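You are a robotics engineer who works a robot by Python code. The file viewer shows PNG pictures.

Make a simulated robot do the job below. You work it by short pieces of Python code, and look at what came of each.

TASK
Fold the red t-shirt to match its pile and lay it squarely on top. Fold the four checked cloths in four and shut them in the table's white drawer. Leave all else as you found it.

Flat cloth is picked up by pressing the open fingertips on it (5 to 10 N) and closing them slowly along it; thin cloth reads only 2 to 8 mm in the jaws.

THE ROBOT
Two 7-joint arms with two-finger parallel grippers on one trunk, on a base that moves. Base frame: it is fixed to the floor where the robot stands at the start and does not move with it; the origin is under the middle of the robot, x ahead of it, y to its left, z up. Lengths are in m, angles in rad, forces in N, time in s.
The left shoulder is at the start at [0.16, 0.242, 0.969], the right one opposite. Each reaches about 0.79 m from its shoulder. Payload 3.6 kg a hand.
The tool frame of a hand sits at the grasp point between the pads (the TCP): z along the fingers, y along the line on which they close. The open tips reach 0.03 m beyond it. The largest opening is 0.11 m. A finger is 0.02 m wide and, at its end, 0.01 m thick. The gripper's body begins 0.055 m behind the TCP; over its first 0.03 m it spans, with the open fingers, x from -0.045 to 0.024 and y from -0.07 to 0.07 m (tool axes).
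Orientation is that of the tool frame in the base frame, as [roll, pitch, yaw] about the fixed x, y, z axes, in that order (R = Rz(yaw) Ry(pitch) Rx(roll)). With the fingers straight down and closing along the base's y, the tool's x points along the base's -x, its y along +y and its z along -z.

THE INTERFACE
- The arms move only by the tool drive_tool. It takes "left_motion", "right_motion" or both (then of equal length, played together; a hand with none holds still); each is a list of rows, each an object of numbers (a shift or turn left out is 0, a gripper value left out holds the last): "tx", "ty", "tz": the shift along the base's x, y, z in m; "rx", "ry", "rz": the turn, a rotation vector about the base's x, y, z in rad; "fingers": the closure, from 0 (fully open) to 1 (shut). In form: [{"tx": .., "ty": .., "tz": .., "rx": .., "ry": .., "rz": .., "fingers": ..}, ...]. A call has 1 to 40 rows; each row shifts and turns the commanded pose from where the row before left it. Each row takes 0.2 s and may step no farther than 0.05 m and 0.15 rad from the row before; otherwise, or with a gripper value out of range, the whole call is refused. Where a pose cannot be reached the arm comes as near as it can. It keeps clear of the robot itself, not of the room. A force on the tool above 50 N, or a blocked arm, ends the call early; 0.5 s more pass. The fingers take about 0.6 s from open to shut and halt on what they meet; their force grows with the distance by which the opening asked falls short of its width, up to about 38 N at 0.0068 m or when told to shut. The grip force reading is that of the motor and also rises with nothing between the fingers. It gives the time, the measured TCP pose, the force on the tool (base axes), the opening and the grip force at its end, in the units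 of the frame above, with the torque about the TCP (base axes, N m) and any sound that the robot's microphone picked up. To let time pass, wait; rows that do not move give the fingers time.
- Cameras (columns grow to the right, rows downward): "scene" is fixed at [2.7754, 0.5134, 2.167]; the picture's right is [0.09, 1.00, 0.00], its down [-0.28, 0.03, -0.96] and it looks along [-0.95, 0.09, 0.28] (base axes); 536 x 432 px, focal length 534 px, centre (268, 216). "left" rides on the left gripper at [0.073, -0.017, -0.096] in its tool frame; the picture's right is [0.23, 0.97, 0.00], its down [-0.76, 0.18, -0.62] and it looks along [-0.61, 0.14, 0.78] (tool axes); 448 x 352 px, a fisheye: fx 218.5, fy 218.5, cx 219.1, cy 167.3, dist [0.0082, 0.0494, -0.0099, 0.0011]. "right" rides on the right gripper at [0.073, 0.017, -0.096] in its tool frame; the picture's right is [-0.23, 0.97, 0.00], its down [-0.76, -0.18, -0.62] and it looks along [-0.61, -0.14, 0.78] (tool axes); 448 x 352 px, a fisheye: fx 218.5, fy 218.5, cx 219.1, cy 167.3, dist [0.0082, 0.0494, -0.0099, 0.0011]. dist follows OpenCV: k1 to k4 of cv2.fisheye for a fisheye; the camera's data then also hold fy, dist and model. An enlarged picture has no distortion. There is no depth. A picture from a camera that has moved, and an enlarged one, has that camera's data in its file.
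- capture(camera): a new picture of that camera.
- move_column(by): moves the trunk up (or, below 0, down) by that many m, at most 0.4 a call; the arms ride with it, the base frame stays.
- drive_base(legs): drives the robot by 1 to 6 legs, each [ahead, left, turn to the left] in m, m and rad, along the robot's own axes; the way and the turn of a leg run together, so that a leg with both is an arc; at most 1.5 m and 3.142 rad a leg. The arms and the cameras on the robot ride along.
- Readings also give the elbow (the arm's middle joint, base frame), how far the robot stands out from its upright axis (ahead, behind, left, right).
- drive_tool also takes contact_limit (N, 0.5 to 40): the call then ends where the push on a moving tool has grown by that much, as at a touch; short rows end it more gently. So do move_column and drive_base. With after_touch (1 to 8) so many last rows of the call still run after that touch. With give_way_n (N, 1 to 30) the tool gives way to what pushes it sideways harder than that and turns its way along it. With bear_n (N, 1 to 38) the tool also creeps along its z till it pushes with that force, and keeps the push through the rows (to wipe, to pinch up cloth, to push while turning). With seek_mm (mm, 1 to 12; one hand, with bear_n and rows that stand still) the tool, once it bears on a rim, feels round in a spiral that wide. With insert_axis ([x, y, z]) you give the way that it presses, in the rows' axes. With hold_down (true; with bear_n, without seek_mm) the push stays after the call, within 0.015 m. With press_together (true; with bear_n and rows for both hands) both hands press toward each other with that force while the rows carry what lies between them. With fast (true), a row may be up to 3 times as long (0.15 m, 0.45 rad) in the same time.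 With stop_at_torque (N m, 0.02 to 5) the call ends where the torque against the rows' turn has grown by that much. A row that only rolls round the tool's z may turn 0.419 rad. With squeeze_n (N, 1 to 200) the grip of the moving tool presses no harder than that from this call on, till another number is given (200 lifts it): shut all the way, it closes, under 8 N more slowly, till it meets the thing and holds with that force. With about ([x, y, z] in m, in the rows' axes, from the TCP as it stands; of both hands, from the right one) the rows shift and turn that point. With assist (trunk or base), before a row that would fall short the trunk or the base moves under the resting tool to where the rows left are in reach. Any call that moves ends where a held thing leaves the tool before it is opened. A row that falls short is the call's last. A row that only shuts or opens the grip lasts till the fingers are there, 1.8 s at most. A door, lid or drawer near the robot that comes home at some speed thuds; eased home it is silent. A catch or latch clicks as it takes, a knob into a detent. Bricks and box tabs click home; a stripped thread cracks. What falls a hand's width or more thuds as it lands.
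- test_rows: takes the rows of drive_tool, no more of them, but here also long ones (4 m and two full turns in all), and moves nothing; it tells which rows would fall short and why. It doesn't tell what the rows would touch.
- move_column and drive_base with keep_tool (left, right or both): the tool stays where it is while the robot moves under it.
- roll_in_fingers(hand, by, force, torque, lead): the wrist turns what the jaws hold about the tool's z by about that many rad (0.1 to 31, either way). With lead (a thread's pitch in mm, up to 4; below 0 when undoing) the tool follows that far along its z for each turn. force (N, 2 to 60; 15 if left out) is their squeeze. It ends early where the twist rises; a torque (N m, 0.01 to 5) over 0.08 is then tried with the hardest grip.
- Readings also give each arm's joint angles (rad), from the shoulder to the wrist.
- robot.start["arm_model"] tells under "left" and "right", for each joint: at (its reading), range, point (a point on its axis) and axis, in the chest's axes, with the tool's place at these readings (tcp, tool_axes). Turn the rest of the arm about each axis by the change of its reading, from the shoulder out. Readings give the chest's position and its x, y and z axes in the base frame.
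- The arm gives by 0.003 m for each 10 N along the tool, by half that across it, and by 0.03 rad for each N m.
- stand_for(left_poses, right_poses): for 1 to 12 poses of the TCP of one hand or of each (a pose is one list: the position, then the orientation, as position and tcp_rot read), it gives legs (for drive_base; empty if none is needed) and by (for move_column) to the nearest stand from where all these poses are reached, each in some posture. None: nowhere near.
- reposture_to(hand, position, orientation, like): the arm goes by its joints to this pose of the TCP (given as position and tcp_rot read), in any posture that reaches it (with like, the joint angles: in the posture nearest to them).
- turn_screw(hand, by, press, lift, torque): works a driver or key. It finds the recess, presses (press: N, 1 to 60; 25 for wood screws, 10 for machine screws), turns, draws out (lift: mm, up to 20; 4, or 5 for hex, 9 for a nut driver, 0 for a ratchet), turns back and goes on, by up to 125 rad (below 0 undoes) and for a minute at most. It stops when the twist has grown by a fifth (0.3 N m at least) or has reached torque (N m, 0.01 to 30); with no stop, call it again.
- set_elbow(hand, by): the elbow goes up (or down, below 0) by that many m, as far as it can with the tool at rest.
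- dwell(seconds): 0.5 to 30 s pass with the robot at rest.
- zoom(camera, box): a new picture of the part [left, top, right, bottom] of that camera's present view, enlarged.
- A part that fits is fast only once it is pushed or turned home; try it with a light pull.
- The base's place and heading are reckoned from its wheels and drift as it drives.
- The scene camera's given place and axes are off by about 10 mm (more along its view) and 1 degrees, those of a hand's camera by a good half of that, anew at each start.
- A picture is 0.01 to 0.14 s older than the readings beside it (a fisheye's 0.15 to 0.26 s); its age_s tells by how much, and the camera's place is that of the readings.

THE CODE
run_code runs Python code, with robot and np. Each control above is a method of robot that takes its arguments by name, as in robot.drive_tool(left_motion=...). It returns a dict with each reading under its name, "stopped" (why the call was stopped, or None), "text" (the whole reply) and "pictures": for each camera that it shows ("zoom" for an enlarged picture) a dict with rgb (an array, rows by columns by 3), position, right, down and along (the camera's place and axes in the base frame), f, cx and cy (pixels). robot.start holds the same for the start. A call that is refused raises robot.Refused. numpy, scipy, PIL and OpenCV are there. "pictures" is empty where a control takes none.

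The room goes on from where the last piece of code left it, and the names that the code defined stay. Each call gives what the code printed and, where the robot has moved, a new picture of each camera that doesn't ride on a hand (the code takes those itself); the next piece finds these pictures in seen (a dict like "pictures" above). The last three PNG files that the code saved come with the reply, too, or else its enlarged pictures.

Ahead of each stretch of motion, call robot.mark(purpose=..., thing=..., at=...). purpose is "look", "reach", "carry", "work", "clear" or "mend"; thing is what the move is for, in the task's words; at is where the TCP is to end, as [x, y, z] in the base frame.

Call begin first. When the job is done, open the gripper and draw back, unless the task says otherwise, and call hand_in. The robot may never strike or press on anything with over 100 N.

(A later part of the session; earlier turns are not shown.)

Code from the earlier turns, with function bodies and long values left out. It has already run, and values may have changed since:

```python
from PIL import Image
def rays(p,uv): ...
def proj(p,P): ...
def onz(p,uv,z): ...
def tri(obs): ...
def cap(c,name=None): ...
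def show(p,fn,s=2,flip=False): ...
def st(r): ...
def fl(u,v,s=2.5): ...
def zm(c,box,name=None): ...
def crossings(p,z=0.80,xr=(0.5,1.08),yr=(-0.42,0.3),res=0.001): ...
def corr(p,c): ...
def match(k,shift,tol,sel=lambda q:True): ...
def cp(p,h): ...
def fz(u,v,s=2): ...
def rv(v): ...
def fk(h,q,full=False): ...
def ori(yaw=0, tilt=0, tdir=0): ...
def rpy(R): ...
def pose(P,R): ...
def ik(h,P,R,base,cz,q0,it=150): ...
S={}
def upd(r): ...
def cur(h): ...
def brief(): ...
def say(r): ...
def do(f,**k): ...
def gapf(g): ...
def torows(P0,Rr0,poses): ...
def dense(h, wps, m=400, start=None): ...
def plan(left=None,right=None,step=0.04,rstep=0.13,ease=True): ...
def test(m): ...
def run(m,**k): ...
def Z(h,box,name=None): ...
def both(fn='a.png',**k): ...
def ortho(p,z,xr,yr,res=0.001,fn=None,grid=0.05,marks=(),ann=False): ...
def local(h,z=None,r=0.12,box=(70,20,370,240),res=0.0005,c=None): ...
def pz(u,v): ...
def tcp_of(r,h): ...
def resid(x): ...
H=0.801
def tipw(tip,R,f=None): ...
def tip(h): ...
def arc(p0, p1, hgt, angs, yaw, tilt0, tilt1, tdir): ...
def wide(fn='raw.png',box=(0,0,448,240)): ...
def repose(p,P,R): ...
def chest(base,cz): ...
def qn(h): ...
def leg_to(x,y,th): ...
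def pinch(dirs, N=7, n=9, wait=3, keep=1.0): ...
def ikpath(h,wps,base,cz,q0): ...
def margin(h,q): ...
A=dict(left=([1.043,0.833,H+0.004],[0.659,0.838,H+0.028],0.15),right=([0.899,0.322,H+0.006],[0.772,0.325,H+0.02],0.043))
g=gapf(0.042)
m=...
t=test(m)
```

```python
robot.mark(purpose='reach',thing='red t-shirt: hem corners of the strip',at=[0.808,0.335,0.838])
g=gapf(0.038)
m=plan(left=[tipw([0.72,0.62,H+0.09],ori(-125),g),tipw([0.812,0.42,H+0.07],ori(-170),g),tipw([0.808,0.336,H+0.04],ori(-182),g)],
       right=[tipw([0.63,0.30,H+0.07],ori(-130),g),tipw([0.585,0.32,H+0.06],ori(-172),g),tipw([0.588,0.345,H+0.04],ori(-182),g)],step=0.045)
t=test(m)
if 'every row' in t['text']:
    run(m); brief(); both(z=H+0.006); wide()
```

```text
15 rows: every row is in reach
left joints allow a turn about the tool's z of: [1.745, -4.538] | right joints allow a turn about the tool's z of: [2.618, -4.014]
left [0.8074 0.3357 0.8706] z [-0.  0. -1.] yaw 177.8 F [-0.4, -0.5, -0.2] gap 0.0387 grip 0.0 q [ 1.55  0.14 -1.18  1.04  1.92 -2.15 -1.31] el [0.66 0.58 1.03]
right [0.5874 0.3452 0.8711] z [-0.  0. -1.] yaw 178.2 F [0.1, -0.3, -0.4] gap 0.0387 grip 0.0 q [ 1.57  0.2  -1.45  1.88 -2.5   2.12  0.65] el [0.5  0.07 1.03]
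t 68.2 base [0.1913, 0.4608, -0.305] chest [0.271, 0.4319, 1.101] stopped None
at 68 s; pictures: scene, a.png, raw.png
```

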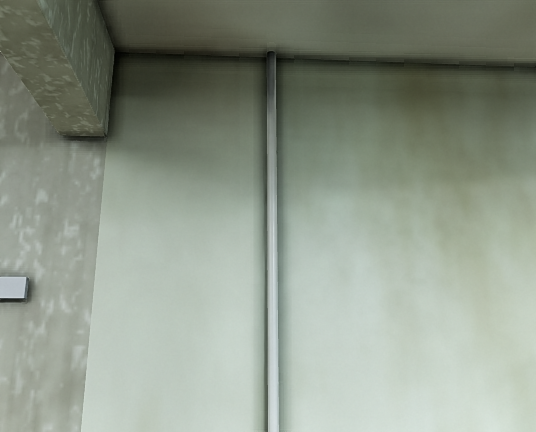

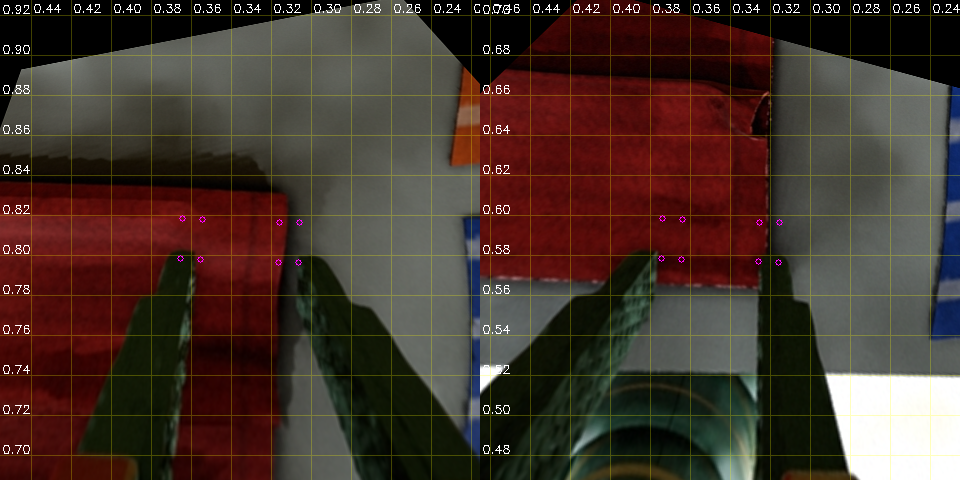

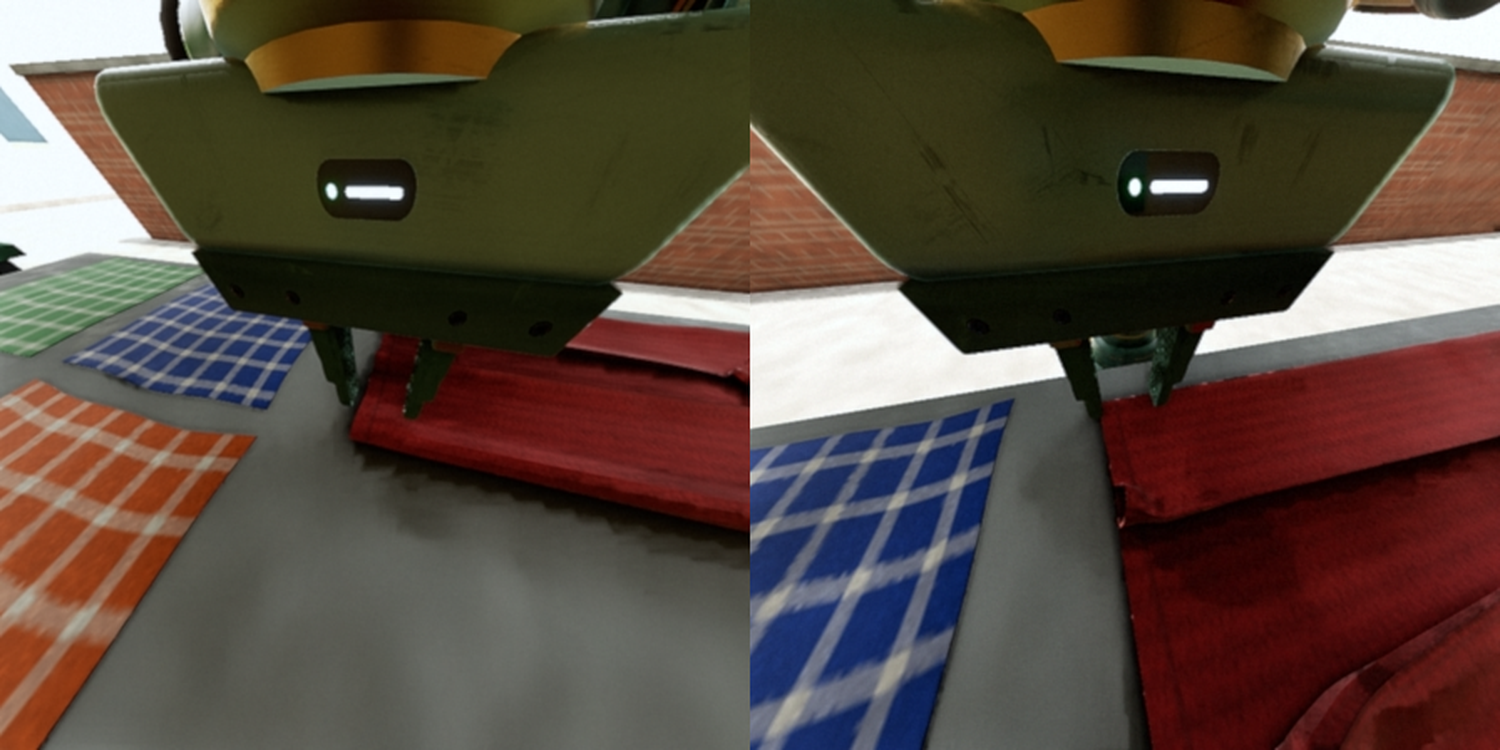

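```python
run(plan(left=[tipw([0.803,0.341,H+0.009],ori(-182))],right=[tipw([0.590,0.348,H+0.009],ori(-182))],step=0.02))
pinch({'left':(0.03,1),'right':(0.03,1)},keep=0.9); brief()
both(z=H+0.006);
```

```text
left joints allow a turn about the tool's z of: [1.571, -4.538] | right joints allow a turn about the tool's z of: [2.443, -4.014]
left joints allow a turn about the tool's z of: [1.745, -4.538] | right joints allow a turn about the tool's z of: [2.443, -4.014]
left [0.8027 0.3542 0.8373] z [ 0.   -0.01 -1.  ] yaw 178.1 F [-0.5, -2.3, 7.5] gap 0.0066 grip 16.7 q [ 1.47  0.21 -1.18  1.13  1.84 -2.09 -1.34] el [0.66 0.6  1.  ]
right [0.5905 0.3627 0.8378] z [ 0.01 -0.   -1.  ] yaw 177.6 F [1.0, -2.4, 7.2] gap 0.0038 grip 11.5 q [ 1.54  0.15 -1.53  1.82 -2.5   2.01  0.73] el [0.5  0.09 1.02]
t 72.4 base [0.1914, 0.4608, -0.305] chest [0.2702, 0.4319, 1.1008] stopped None
at 72 s; pictures: scene, a.png, raw.png
```

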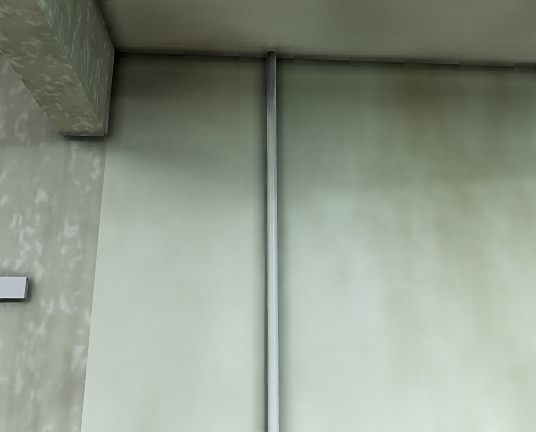

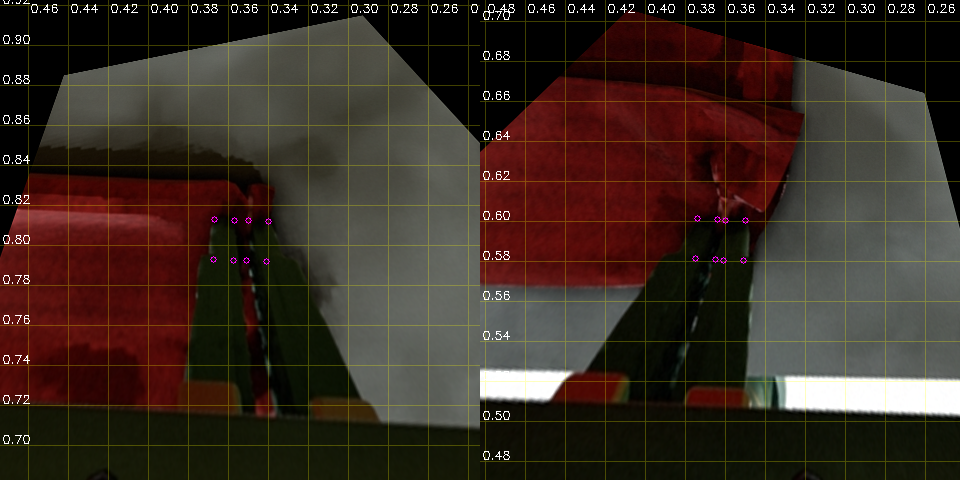

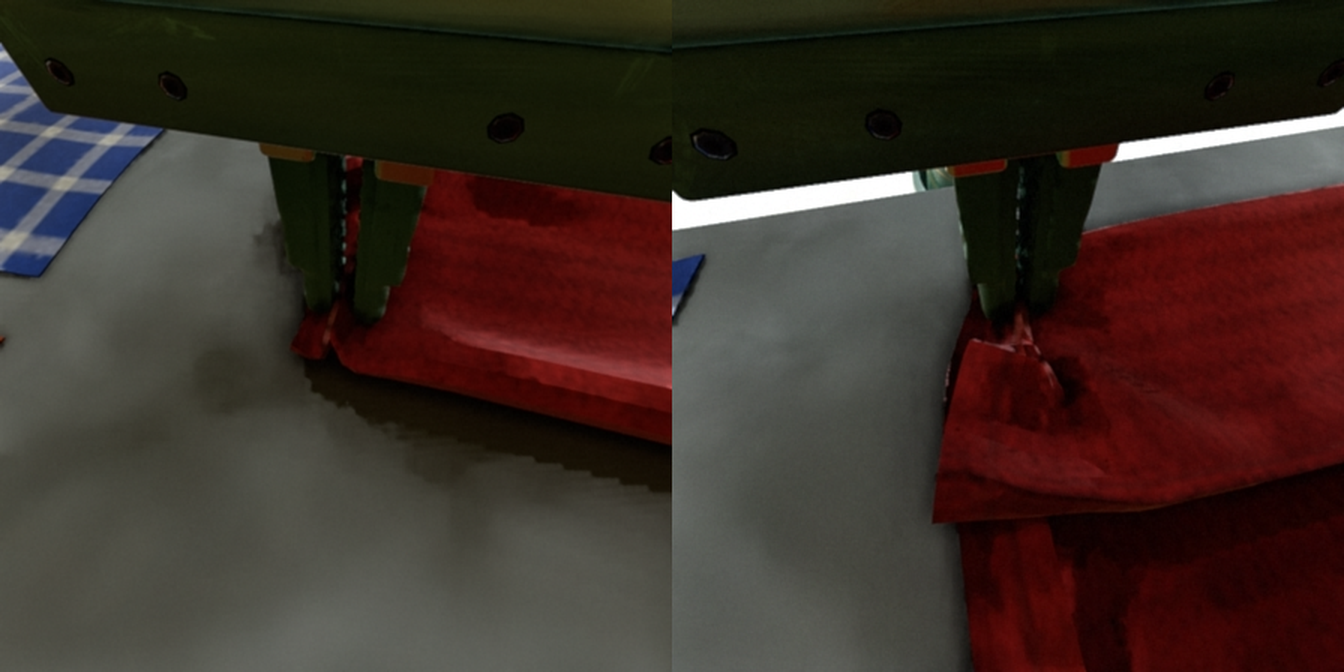

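```python
robot.mark(purpose='work',thing='red t-shirt: fold the hem up to the collar',at=[0.826,0.96,0.86])
m=plan(left=[tipw([0.803,0.368,H+0.05],ori(-182),1.0),tipw([0.806,0.44,H+0.13],ori(-182,5,-92),1.0)],right=[tipw([0.591,0.376,H+0.05],ori(-182),1.0),tipw([0.593,0.448,H+0.13],ori(-182,5,-92),1.0)],step=0.025)
for k in m:
    for r_ in m[k]: r_['fingers']=1.0
t=test(m)
if 'every row' in t['text']:
    run(m); brief(); wide(box=(40,0,410,240))
```

```text
8 rows: every row is in reach
left joints allow a turn about the tool's z of: [2.094, -4.887] | right joints allow a turn about the tool's z of: [2.618, -3.84]
left [0.8068 0.4445 0.9582] z [-0.01 -0.08 -1.  ] yaw 178.1 F [0.0, -0.3, -0.3] gap 0.0062 grip 15.5 q [ 1.65  0.53 -1.15  1.44  2.26 -2.28 -1.18] el [0.67 0.7  1.06]
right [0.5938 0.4514 0.9579] z [-0.01 -0.09 -1.  ] yaw 178.3 F [0.2, 0.0, -0.8] gap 0.0038 grip 11.4 q [ 1.85 -0.19 -1.44  1.55 -2.32  2.22  0.68] el [0.53 0.19 1.11]
t 74.5 base [0.1914, 0.4608, -0.305] chest [0.2714, 0.4321, 1.1006] stopped None
at 74 s; pictures: scene, raw.png
```

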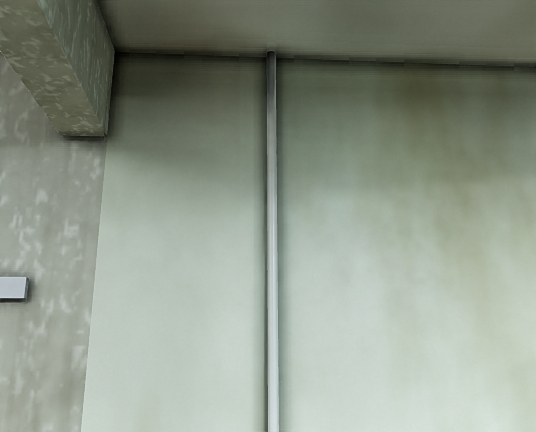

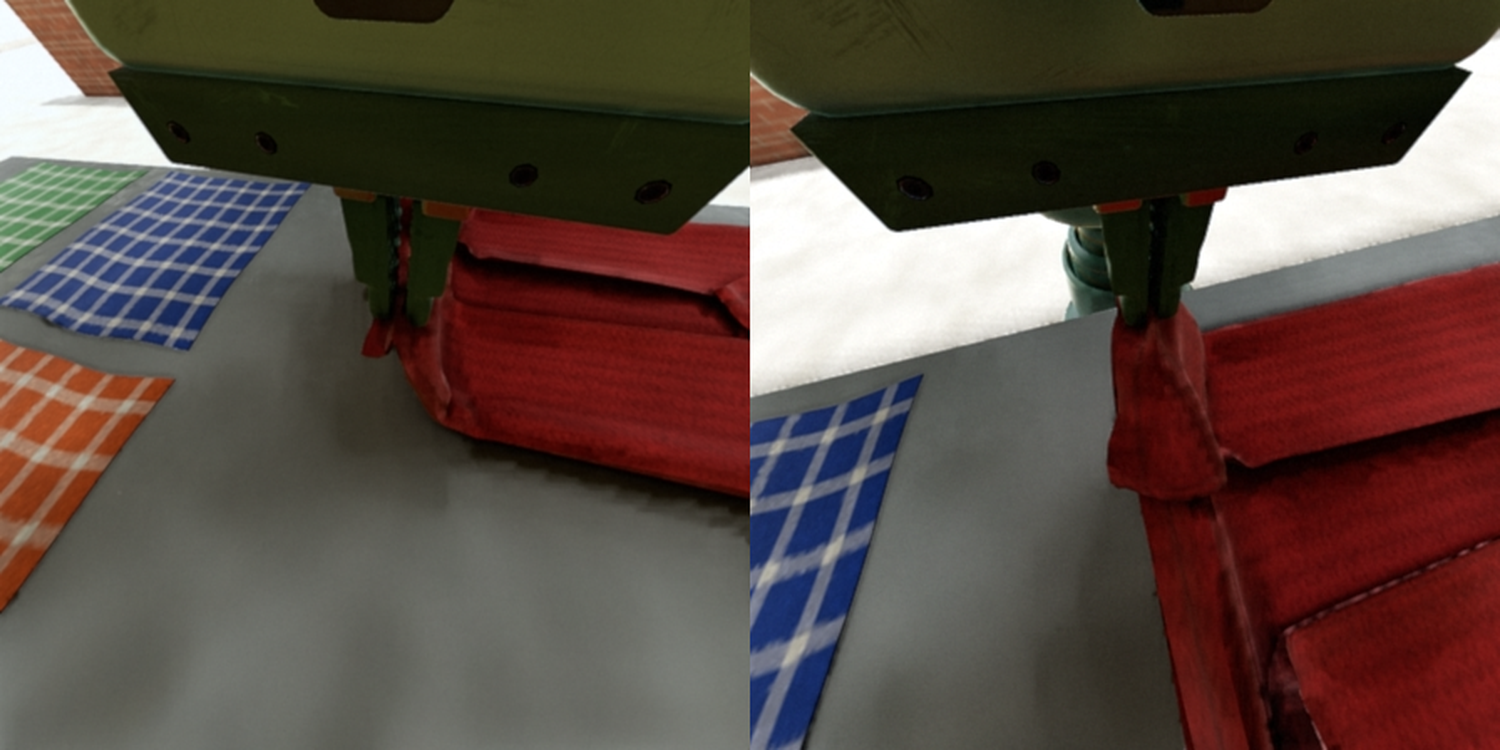

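```python
bx,by,bt=S['robot x, y, heading']
do('drive_base',legs=[leg_to(bx+0.016,by+0.43,bt)]); brief()
pa,pb=wide()
a1=ortho(pa,H+0.006,(0.5,1.1),(0.6,1.4),0.001,None,0.05,ann=True); a2=ortho(pb,H+0.006,(0.5,1.1),(0.6,1.4),0.001,None,0.05,ann=True)
Image.fromarray(np.hstack([a1,a2])).save('a.png')
```

```text
left [0.8347 0.8723 0.9576] z [-0.01 -0.08 -1.  ] yaw 177.5 F [-0.1, -0.1, -0.2] gap 0.0062 grip 15.8 q [ 1.65  0.53 -1.15  1.44  2.26 -2.28 -1.18] el [0.7  1.13 1.06]
right [0.6216 0.8816 0.9576] z [-0.01 -0.09 -1.  ] yaw 177.6 F [0.4, -0.1, 0.1] gap 0.0038 grip 12.4 q [ 1.85 -0.19 -1.44  1.55 -2.32  2.22  0.68] el [0.55 0.62 1.11]
t 78.3 base [0.2199, 0.8934, -0.324] chest [0.2989, 0.8661, 1.1008] stopped None
at 78 s; pictures: scene, raw.png, a.png
```

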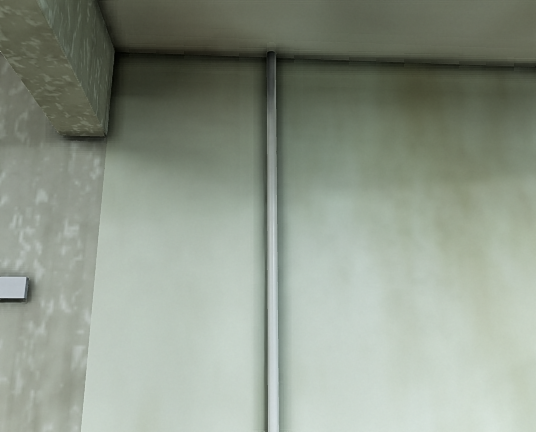

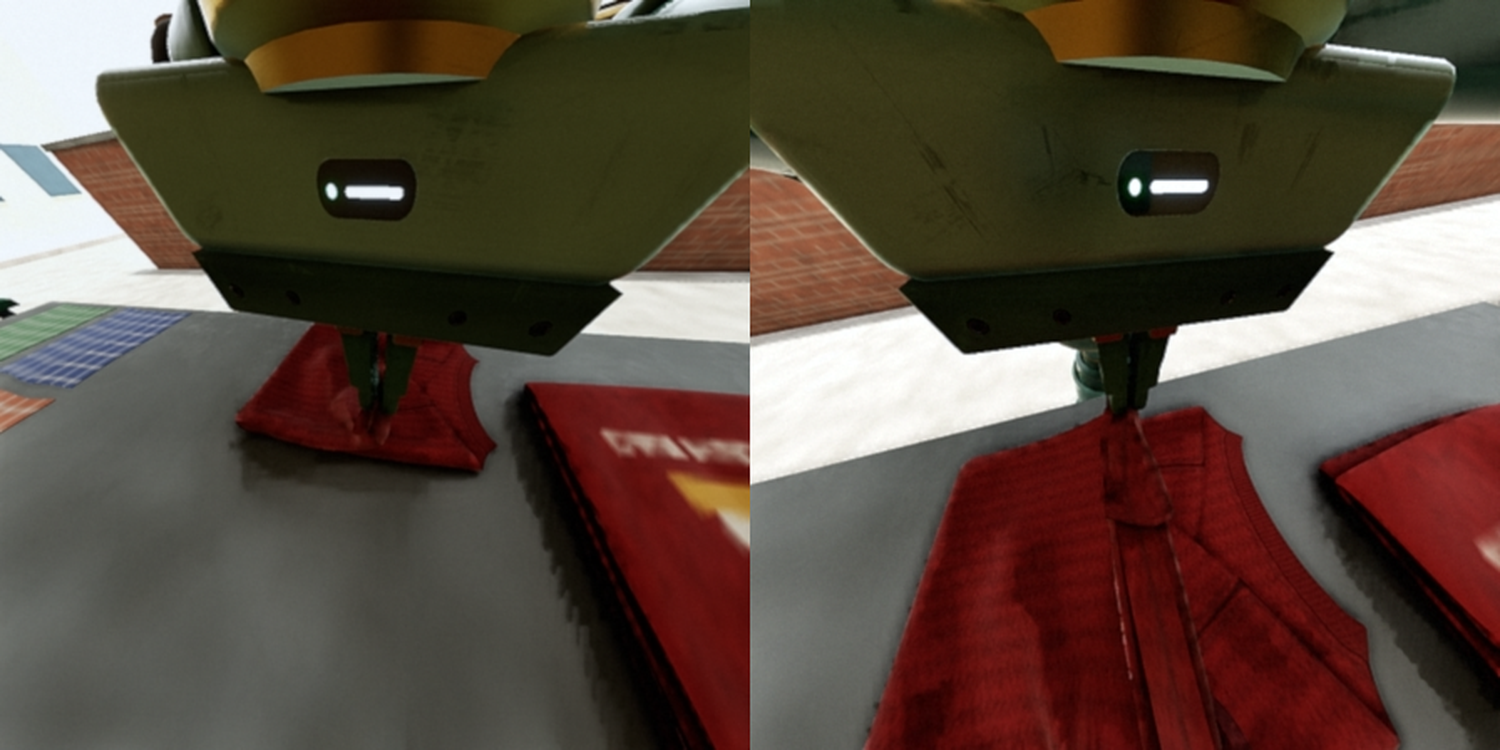

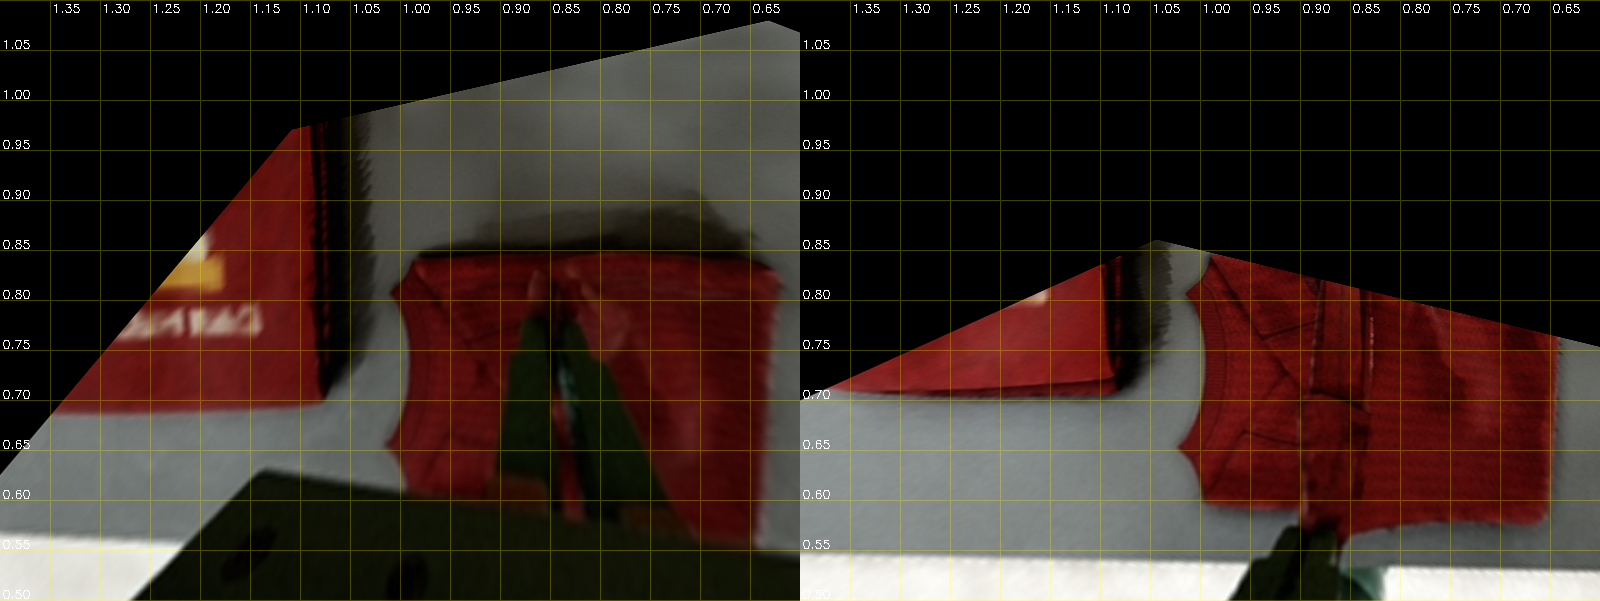

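```python
m=plan(left=[tipw([0.83,0.92,H+0.08],ori(-182,16,-92)),tipw([0.828,0.946,H+0.028],ori(-182,25,-92))],right=[tipw([0.617,0.928,H+0.08],ori(-182,16,-92)),tipw([0.615,0.954,H+0.028],ori(-182,25,-92))],step=0.025)
t=test(m)
if 'every row' in t['text']:
    run(m); brief()
    g=gapf(0.036)
    m=plan(**{h:[tipw([x,y+0.004,H+0.028],ori(-182,18,-92),gapf(0.025)),tipw([x,y+0.025,H+0.018],ori(-182,3,-92),g),tipw([x+0.002,y+0.062,H+0.016],ori(-182),g),tipw([x+0.002,y+0.068,H+0.045],ori(-182),g)] for h,x,y in(('left',0.828,0.946),('right',0.615,0.954))},step=0.012)
    t=test(m)
    if 'every row' in t['text']:
        run(m); brief(); both(z=H+0.01); wide(box=(40,0,410,240))
```

```text
7 rows: right hand would fall short: row 4, 5, 6, 7 (row 4: joint 2 at its end (1 is at the shoulder); short by 0.021 m and 0.052 rad; no clear posture reaches the last pose from here; it does with the base 0.0 m ahead and 0.1 to the left; it does with the tool turned by [0.524, -0.017, 0.0] rad about the base axes; with assist the robot looks for a place from which the rows are in reach)
at 78 s; pictures: scene
```

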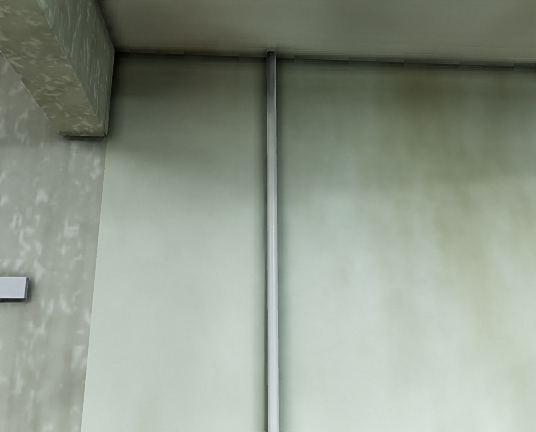

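```python
W={h:[tipw([x,y-0.075,H+0.13],ori(-182,5,-92)),tipw([x,y,H+0.028],ori(-182,25,-92)),tipw([x,y+0.065,H+0.016],ori(-182)),tipw([x,y+0.01,H+0.01],ori(-182)),tipw([x,y-0.1,H+0.22],ori(-182))] for h,x,y in(('left',0.828,0.946),('right',0.615,0.954))}
for base in [(x,y,t_) for x in(0.2,0.25) for y in(1.0,1.05,1.1) for t_ in(-0.2,-0.32,-0.45)]:
    o={h:ikpath(h,W[h],base,1.1,qn(h)) for h in W}
    e=max(max(v[0] for v in o[h]) for h in o)
    if e<0.002: print(base,{h:[float(round(margin(h,v[1]),2)) for v in o[h]] for h in o})
```

```text
(0.2, 1.0, -0.32) {'left': [0.59, 0.96, 0.7, 0.71, 0.34], 'right': [0.53, 0.05, 0.17, 0.34, 0.57]}
(0.2, 1.05, -0.45) {'left': [0.63, 0.98, 0.72, 0.73, 0.39], 'right': [0.5, 0.04, 0.15, 0.32, 0.59]}
(0.25, 1.0, -0.2) {'left': [0.45, 0.83, 0.68, 0.67, 0.22], 'right': [0.42, 0.23, 0.32, 0.33, 0.45]}
(0.25, 1.0, -0.32) {'left': [0.63, 0.81, 0.68, 0.69, 0.38], 'right': [0.54, 0.09, 0.2, 0.36, 0.52]}
(0.25, 1.05, -0.32) {'left': [0.5, 0.89, 0.7, 0.72, 0.26], 'right': [0.47, 0.25, 0.34, 0.35, 0.52]}
(0.25, 1.05, -0.45) {'left': [0.65, 0.75, 0.71, 0.71, 0.38], 'right': [0.57, 0.09, 0.21, 0.38, 0.56]}
(0.25, 1.1, -0.45) {'left': [0.56, 0.87, 0.73, 0.74, 0.31], 'right': [0.56, 0.25, 0.36, 0.39, 0.57]}
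at 78 s; pictures: none, as the robot has not moved
```

```python
do('drive_base',legs=[leg_to(0.25,1.04,-0.324)],keep_tool='both'); brief()
m=plan(left=[tipw([0.83,0.92,H+0.08],ori(-182,16,-92)),tipw([0.828,0.946,H+0.028],ori(-182,25,-92))],right=[tipw([0.617,0.928,H+0.08],ori(-182,16,-92)),tipw([0.615,0.954,H+0.028],ori(-182,25,-92))],step=0.025)
t=test(m)
if 'every row' in t['text']:
    run(m); brief()
    both('b.png',z=H+0.01)
    g=gapf(0.036)
    m=plan(**{h:[tipw([x,y+0.004,H+0.028],ori(-182,18,-92),gapf(0.025)),tipw([x,y+0.025,H+0.018],ori(-182,3,-92),g),tipw([x+0.002,y+0.062,H+0.016],ori(-182),g),tipw([x+0.002,y+0.068,H+0.045],ori(-182),g)] for h,x,y in(('left',0.828,0.946),('right',0.615,0.954))},step=0.012)
    t=test(m)
    if 'every row' in t['text']:
        run(m); brief(); both(z=H+0.01); wide(box=(40,0,410,240))
```

```text
left [0.8339 0.87   0.9579] z [-0.01 -0.08 -1.  ] yaw 177.6 F [-0.3, -0.4, -0.5] gap 0.0062 grip 15.6 q [ 1.71  0.1  -1.2   1.07  2.13 -2.21 -1.15] el [0.72 1.14 1.08]
right [0.6202 0.8788 0.9575] z [-0.01 -0.09 -1.  ] yaw 177.7 F [0.5, -0.3, -0.1] gap 0.0038 grip 11.5 q [ 1.83  0.29 -1.43  1.99 -2.3   2.24  0.63] el [0.54 0.62 1.11]
t 82.1 base [0.2456, 1.0341, -0.32] chest [0.3263, 1.0098, 1.1015] stopped None
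7 rows: every row is in reach
left joints allow a turn about the tool's z of: [1.571, -4.538] | right joints allow a turn about the tool's z of: [2.443, -4.014]
left [0.829  0.9593 0.8564] z [-0.02 -0.43 -0.9 ] yaw 178.3 F [0.0, -0.7, 0.3] gap 0.0062 grip 15.1 q [ 1.24  0.52 -0.94  1.6   1.8  -1.76 -1.45] el [0.69 1.29 0.96]
right [0.6152 0.967  0.8564] z [-0.01 -0.43 -0.9 ] yaw 178.2 F [0.1, 0.0, 0.3] gap 0.0038 grip 11.8 q [ 1.79 -0.2  -1.78  1.66 -2.43  2.28  0.76] el [0.58 0.77 1.09]
t 84.0 base [0.2455, 1.034, -0.32] chest [0.3263, 1.0099, 1.1015] stopped None
10 rows: every row is in reach
left joints allow a turn about the tool's z of: [2.094, -4.712] | right joints allow a turn about the tool's z of: [2.443, -4.014]
left [0.8292 1.0133 0.8757] z [ 0.    0.01 -1.  ] yaw 177.7 F [-0.2, -0.2, 0.0] gap 0.0362 grip 0.0 q [ 1.51  0.53 -1.23  1.57  2.07 -2.18 -1.14] el [0.72 1.28 1.02]
right [0.6169 1.0222 0.8763] z [-0.01 -0.   -1.  ] yaw 177.9 F [-0.3, 0.3, -0.3] gap 0.0362 grip 0.1 q [ 1.61 -0.1  -1.51  1.75 -2.45  2.08  0.85] el [0.57 0.74 1.04]
t 86.6 base [0.2455, 1.034, -0.32] chest [0.3262, 1.0097, 1.1016] stopped None
at 87 s; pictures: scene, b.png, a.png, raw.png
```

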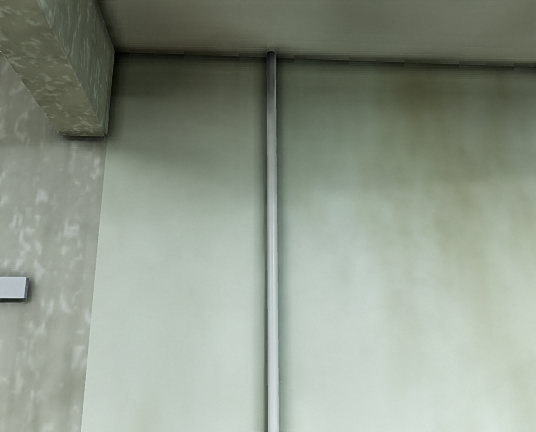

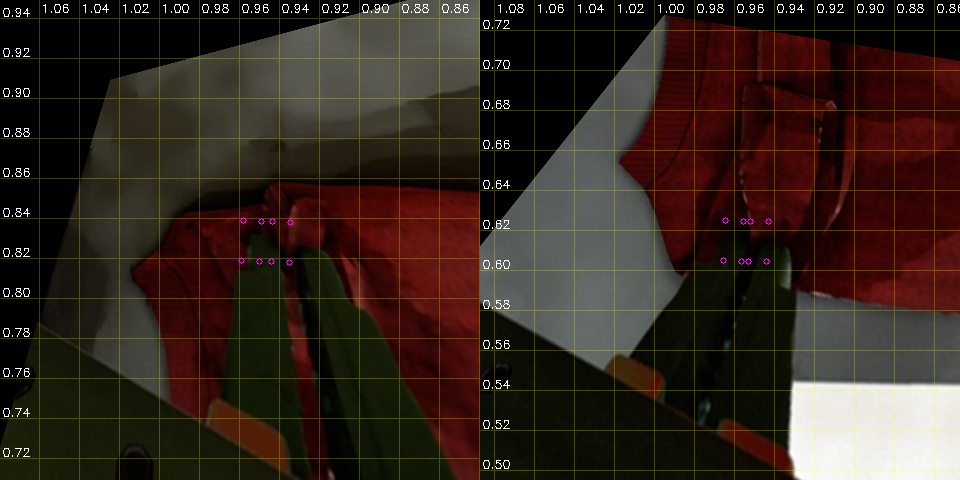

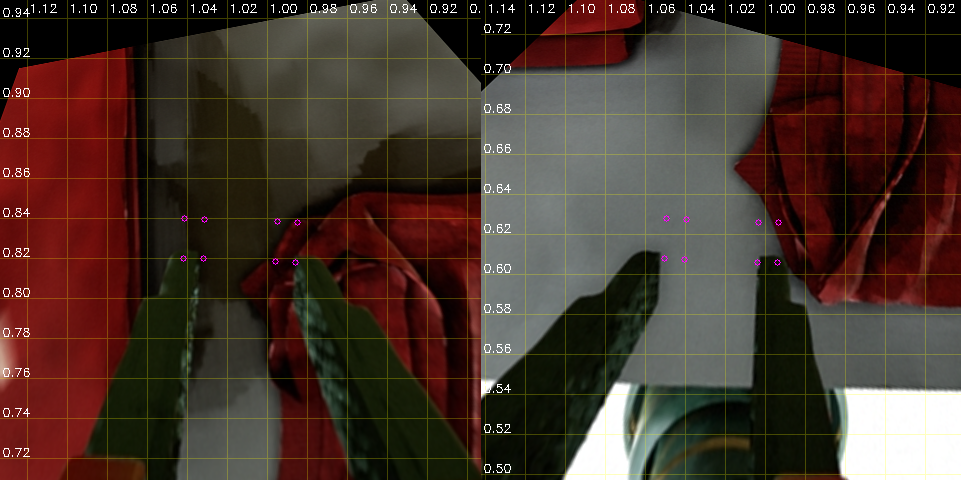

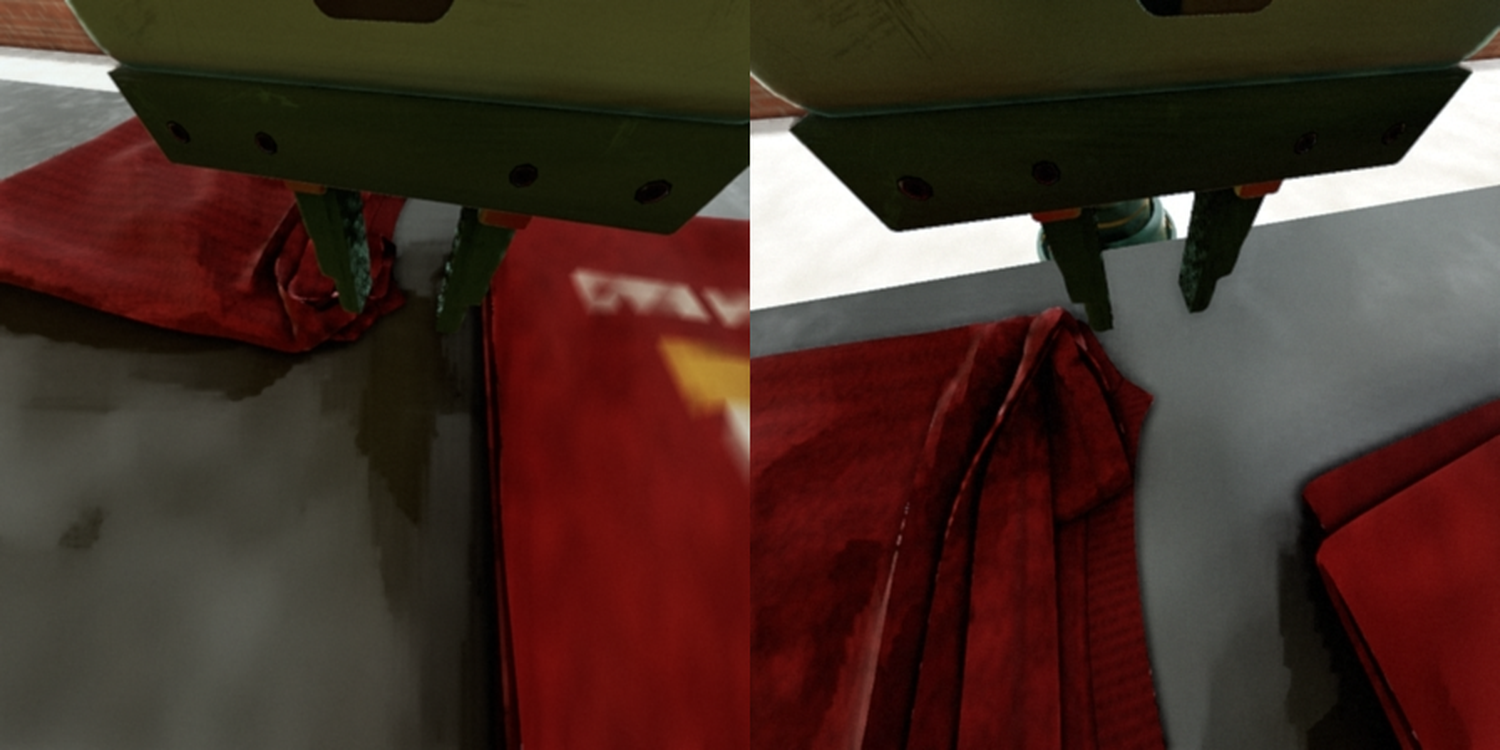

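```python
def bright(p,fn,s=2,g=0.6,flip=True):
    im=(255*(p['rgb']/255.)**g).astype(np.uint8); im=Image.fromarray(im).resize((int(448*s),int(448*s)),Image.LANCZOS)
    (im.rotate(180) if flip else im).save(fn)
a=Z('left',(180,80,340,220)); bright(a,'a.png')
b=Z('right',(170,0,380,170)); bright(b,'b.png')
pa=Z('left',(0,0,448,240)); pb=Z('right',(0,0,448,240))
a1=ortho(pa,H+0.012,(0.52,0.92),(0.6,1.1),0.0007,None,0.05,ann=True); a2=ortho(pb,H+0.012,(0.52,0.92),(0.6,1.1),0.0007,None,0.05,ann=True)
Image.fromarray((255*(np.hstack([a1,a2])/255.)**0.6).astype(np.uint8)).save('c.png')
```

```text
at 87 s; pictures: a.png, b.png, c.png
```

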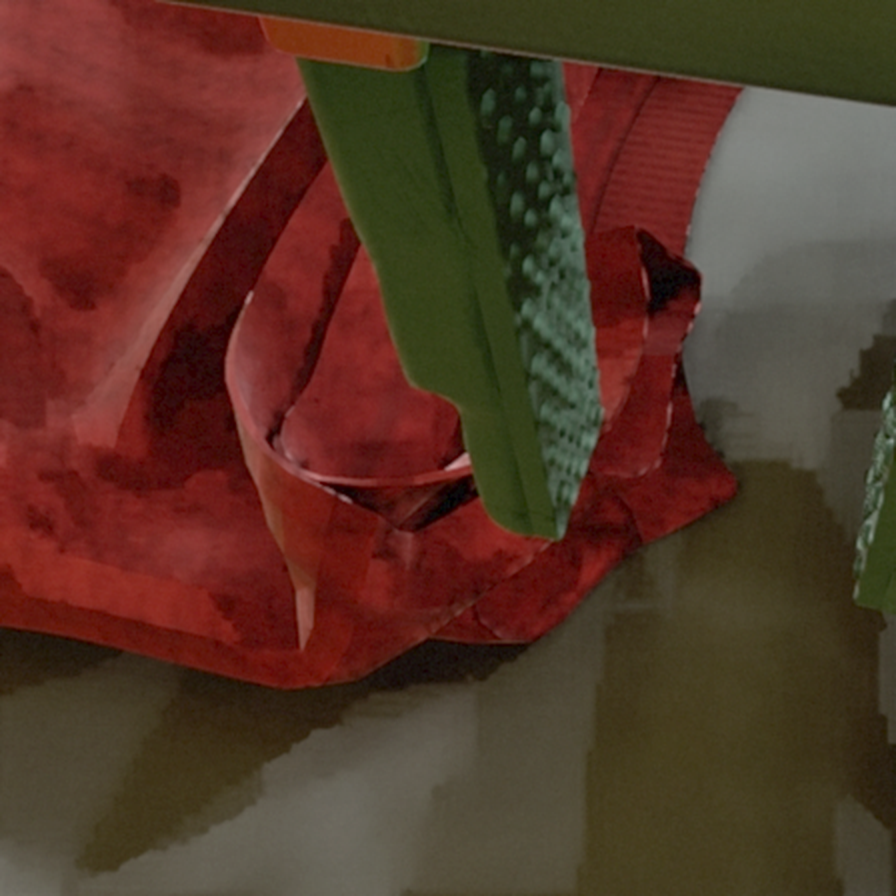

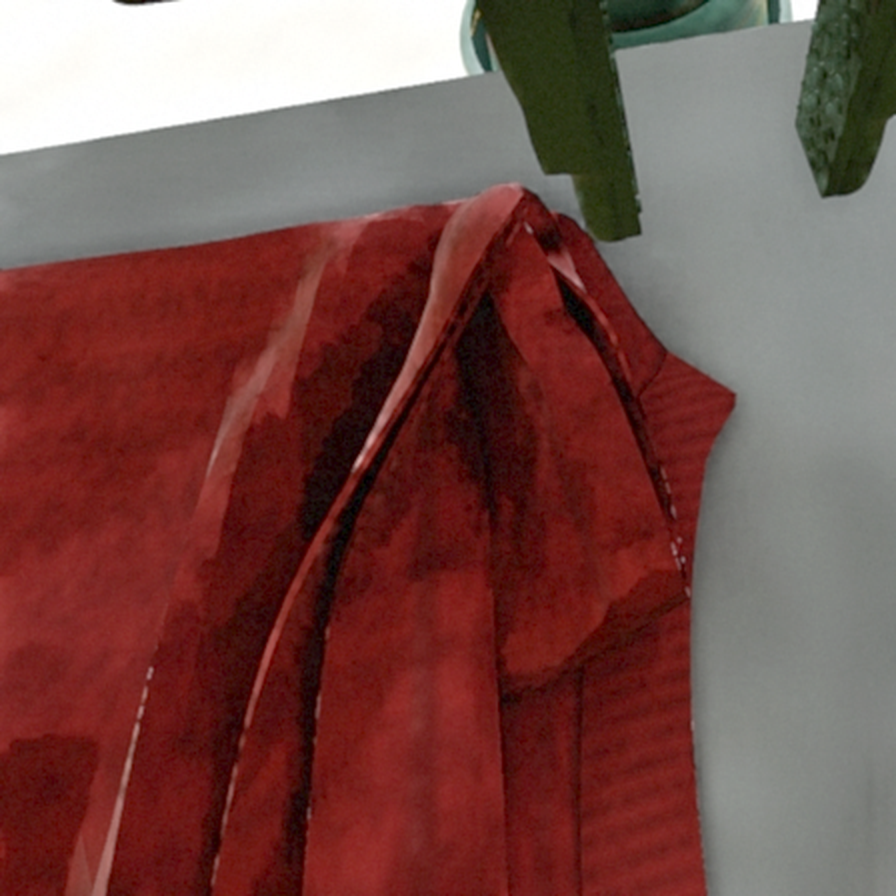

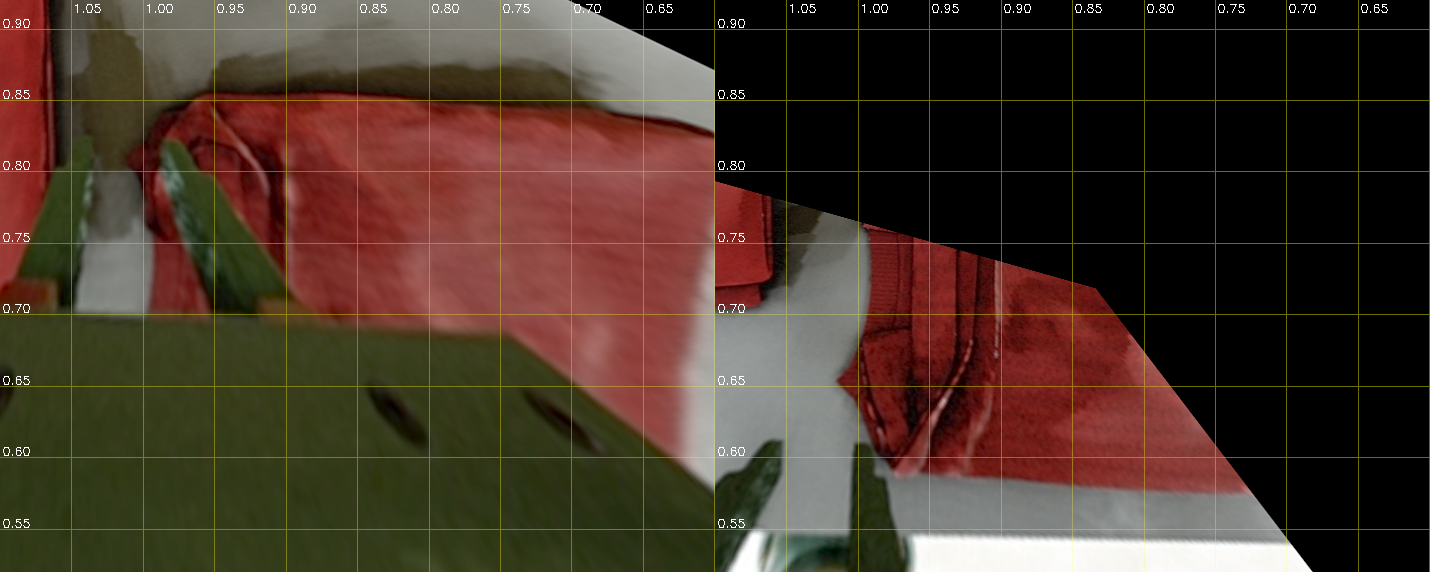

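```python
def chest(base,cz):
    th=np.interp(cz,[0.886,0.976,1.1013,1.2,1.3255],[0.54,0.4037,0.243,0.145,0.0526])
    Rb=rv([0,0,base[2]]); return np.array([base[0],base[1],0])+Rb@np.array([0.36*np.sin(th),0,cz]),Rb@rv([0,th,0])
def pair(c,ang,half,z,tilt=0):
    # c: middle of the held edge; ang: direction (deg) in which the packet extends from the hands; returns waypoints for left,right
    n=np.array([-np.sin(np.radians(ang-90)),np.cos(np.radians(ang-90))])
    return n
def two(c,rot,z,tilt=0,half=0.108,f=None):
    # rot: turn (deg) from the pick-up layout (left hand on the +x side)
    u=np.array([np.cos(np.radians(rot)),np.sin(np.radians(rot))]); c=np.array(c)
    return (tipw([*(c+half*u),z],ori(-135+rot,tilt,rot-135),f),tipw([*(c-half*u),z],ori(-225+rot,tilt,rot-45),f))
def chk(seq,base,cz,q):
    out={}
    for i,h in enumerate(('left','right')):
        o=ikpath(h,[s_[i] for s_ in seq],base,cz,q[h]); out[h]=o[-1][1]
        print('  ',h,[(float(round(v[0],3)),float(round(margin(h,v[1]),2))) for v in o],o[-1][1].round(2))
    return out
q={h:qn(h) for h in('left','right')}
B1=(0.245,0.78,-0.32)
q=chk([two((0.71,0.72),0,H+0.08),two((0.71,0.68),0,H+0.01),two((0.71,0.74),0,H+0.15),two((0.71,0.77),0,H+0.28)],B1,1.1,q)
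q=chk([two((0.71,0.77),0,H+0.39),two((0.73,0.72),35,H+0.39,10),two((0.75,0.64),72,H+0.39,20)],B1,1.21,q)
q=chk([two((0.86,1.22),90,H+0.39,20),two((1.0,1.22),92,H+0.39,30),two((1.07,1.22),92,H+0.38,35),two((0.95,1.22),92,H+0.27,35),two((0.83,1.22),92,H+0.17,35),two((0.735,1.22),92,H+0.05,35),two((0.69,1.22),92,H+0.05,0,0.15)],(0.34,1.22,0),1.21,q)
# width of the upper gripper body
P,R=cur('left')
for uv in [(97,72),(195,250),(620,283)]:
    d=R.T@rays(pa,(448-uv[0]*448/750,448-uv[1]*448/750))[0]; o=R.T@(pa['position']-P); print((o+d*(0.026-o[0])/d[0]).round(3))
```

```text
left [(0.0, 0.68), (0.0, 0.74), (0.0, 0.47), (0.0, 0.07)] [ 2.19  0.53 -1.47  1.43  2.79 -2.43 -0.15]
   right [(0.0, 0.29), (0.0, 0.21), (0.0, 0.33), (0.0, 0.21)] [ 2.07 -0.19 -1.12  1.57 -2.33  2.56  1.31]
   left [(0.0, 0.12), (0.0, 0.17), (0.0, 0.45)] [ 2.16  0.67 -1.59  1.67  2.41 -1.76  0.79]
   right [(0.0, 0.24), (0.0, 0.53), (0.0, 0.74)] [ 1.94  0.51 -1.28  1.61 -2.12  2.   -0.3 ]
   left [(0.0, 0.46), (0.0, 0.66), (0.0, 0.61), (0.0, 0.86), (0.0, 0.35), (0.0, 0.19), (0.0, 0.3)] [ 1.55  0.71 -1.91  2.21  1.66 -1.55  1.28]
   right [(0.0, 0.75), (0.0, 0.77), (0.0, 0.33), (0.0, 0.67), (0.0, 0.4), (0.004, 0.02), (0.0, 0.34)] [ 1.37  0.74 -1.69  2.18 -2.51  1.73  0.13]
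[ 0.026  0.044 -0.103]
[ 0.026  0.05  -0.078]
[ 0.026 -0.052 -0.078]
at 87 s; pictures: none, as the robot has not moved
```

```python
def two(c,rot,z,flip=0,tilt=0,half=0.108,f=None):
    u=np.array([np.cos(np.radians(rot)),np.sin(np.radians(rot))]); c=np.array(c)
    yl=-135+rot-90*flip; yr=-225+rot+90*flip
    return (tipw([*(c+half*u),z],ori(yl,tilt,yl+90),f),tipw([*(c-half*u),z],ori(yr,tilt,yr+90),f))
q={h:qn(h) for h in('left','right')}
q=chk([two((0.71,0.72),0,H+0.08),two((0.71,0.68),0,H+0.01),two((0.71,0.72),0,H+0.15,0.25),two((0.71,0.75),0,H+0.28,0.5,10)],B1,1.1,q)
q=chk([two((0.71,0.75),0,H+0.39,0.5,10),two((0.73,0.71),35,H+0.39,0.5,15),two((0.75,0.64),72,H+0.39,0.5,20)],B1,1.21,q)
q=chk([two((0.86,1.22),90,H+0.39,0.5,20),two((1.0,1.22),92,H+0.39,0.5,30),two((1.07,1.22),92,H+0.38,0.5,35),two((0.95,1.22),92,H+0.27,0.6,35),two((0.83,1.22),92,H+0.17,0.8,35),two((0.735,1.22),92,H+0.05,1,35),two((0.69,1.22),92,H+0.05,1,0,0.15)],(0.34,1.22,0),1.21,q)
robot.mark(purpose='reach',thing='red t-shirt: corners of its fold',at=[0.815,0.675,0.84])
g=gapf(0.045)
m=plan(left=[tipw([0.83,0.995,H+0.08],ori(-165),g),tipw([0.825,0.94,H+0.09],ori(-135),g)],right=[tipw([0.612,1.0,H+0.08],ori(-199),g),tipw([0.60,0.95,H+0.09],ori(-225),g)])
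t=test(m)
if 'every row' in t['text']:
    run(m); do('drive_base',legs=[leg_to(*B1)]); brief()
    pa,pb=wide()
    a1=ortho(pa,H+0.012,(0.52,0.92),(0.58,1.1),0.0007,None,0.05,ann=True); a2=ortho(pb,H+0.012,(0.52,0.92),(0.58,1.1),0.0007,None,0.05,ann=True)
    Image.fromarray((255*(np.hstack([a1,a2])/255.)**0.7).astype(np.uint8)).save('c.png')
```

```text
left [(0.0, 0.68), (0.0, 0.74), (0.0, 0.48), (0.0, 0.18)] [ 2.    0.55 -1.18  1.48  2.68 -2.43 -0.88]
   right [(0.0, 0.29), (0.0, 0.21), (0.0, 0.41), (0.0, 0.23)] [ 2.27 -0.17 -1.32  1.53 -2.1   2.47  0.51]
   left [(0.0, 0.25), (0.0, 0.42), (0.0, 0.53)] [ 2.1   0.56 -1.48  1.71  2.33 -2.08  0.29]
   right [(0.0, 0.24), (0.0, 0.53), (0.0, 0.78)] [ 2.19  0.42 -1.59  1.63 -2.08  1.94 -1.  ]
   left [(0.0, 0.53), (0.0, 0.7), (0.0, 0.55), (0.0, 0.77), (0.0, 0.29), (0.0, 0.19), (0.0, 0.3)] [ 1.36  0.74 -1.7   2.21  1.68 -1.73 -0.28]
   right [(0.0, 0.77), (0.0, 0.69), (0.0, 0.56), (0.0, 0.49), (0.0, 0.28), (0.004, 0.02), (0.0, 0.34)] [ 1.37  0.74 -1.68  2.18 -2.51  1.73 -1.44]
8 rows: every row is in reach
left joints allow a turn about the tool's z of: [3.142, -4.014] | right joints allow a turn about the tool's z of: [1.745, -4.887]
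left [0.8264 0.6828 0.921 ] z [ 0. -0. -1.] yaw -135.1 F [0.1, -0.2, -0.2] gap 0.0451 grip 0.0 q [ 1.74  0.34 -1.42  1.38  2.18 -2.07 -0.31] el [0.73 0.96 1.08]
right [0.6008 0.6932 0.9201] z [ 0.  0. -1.] yaw 134.9 F [0.1, -0.1, -0.5] gap 0.0453 grip 0.0 q [ 1.64  0.13 -1.39  2.   -2.45  2.23  1.53] el [0.56 0.41 1.05]
t 90.9 base [0.2451, 0.7801, -0.319] chest [0.3273, 0.7546, 1.1023] stopped None
at 91 s; pictures: scene, raw.png, c.png
```

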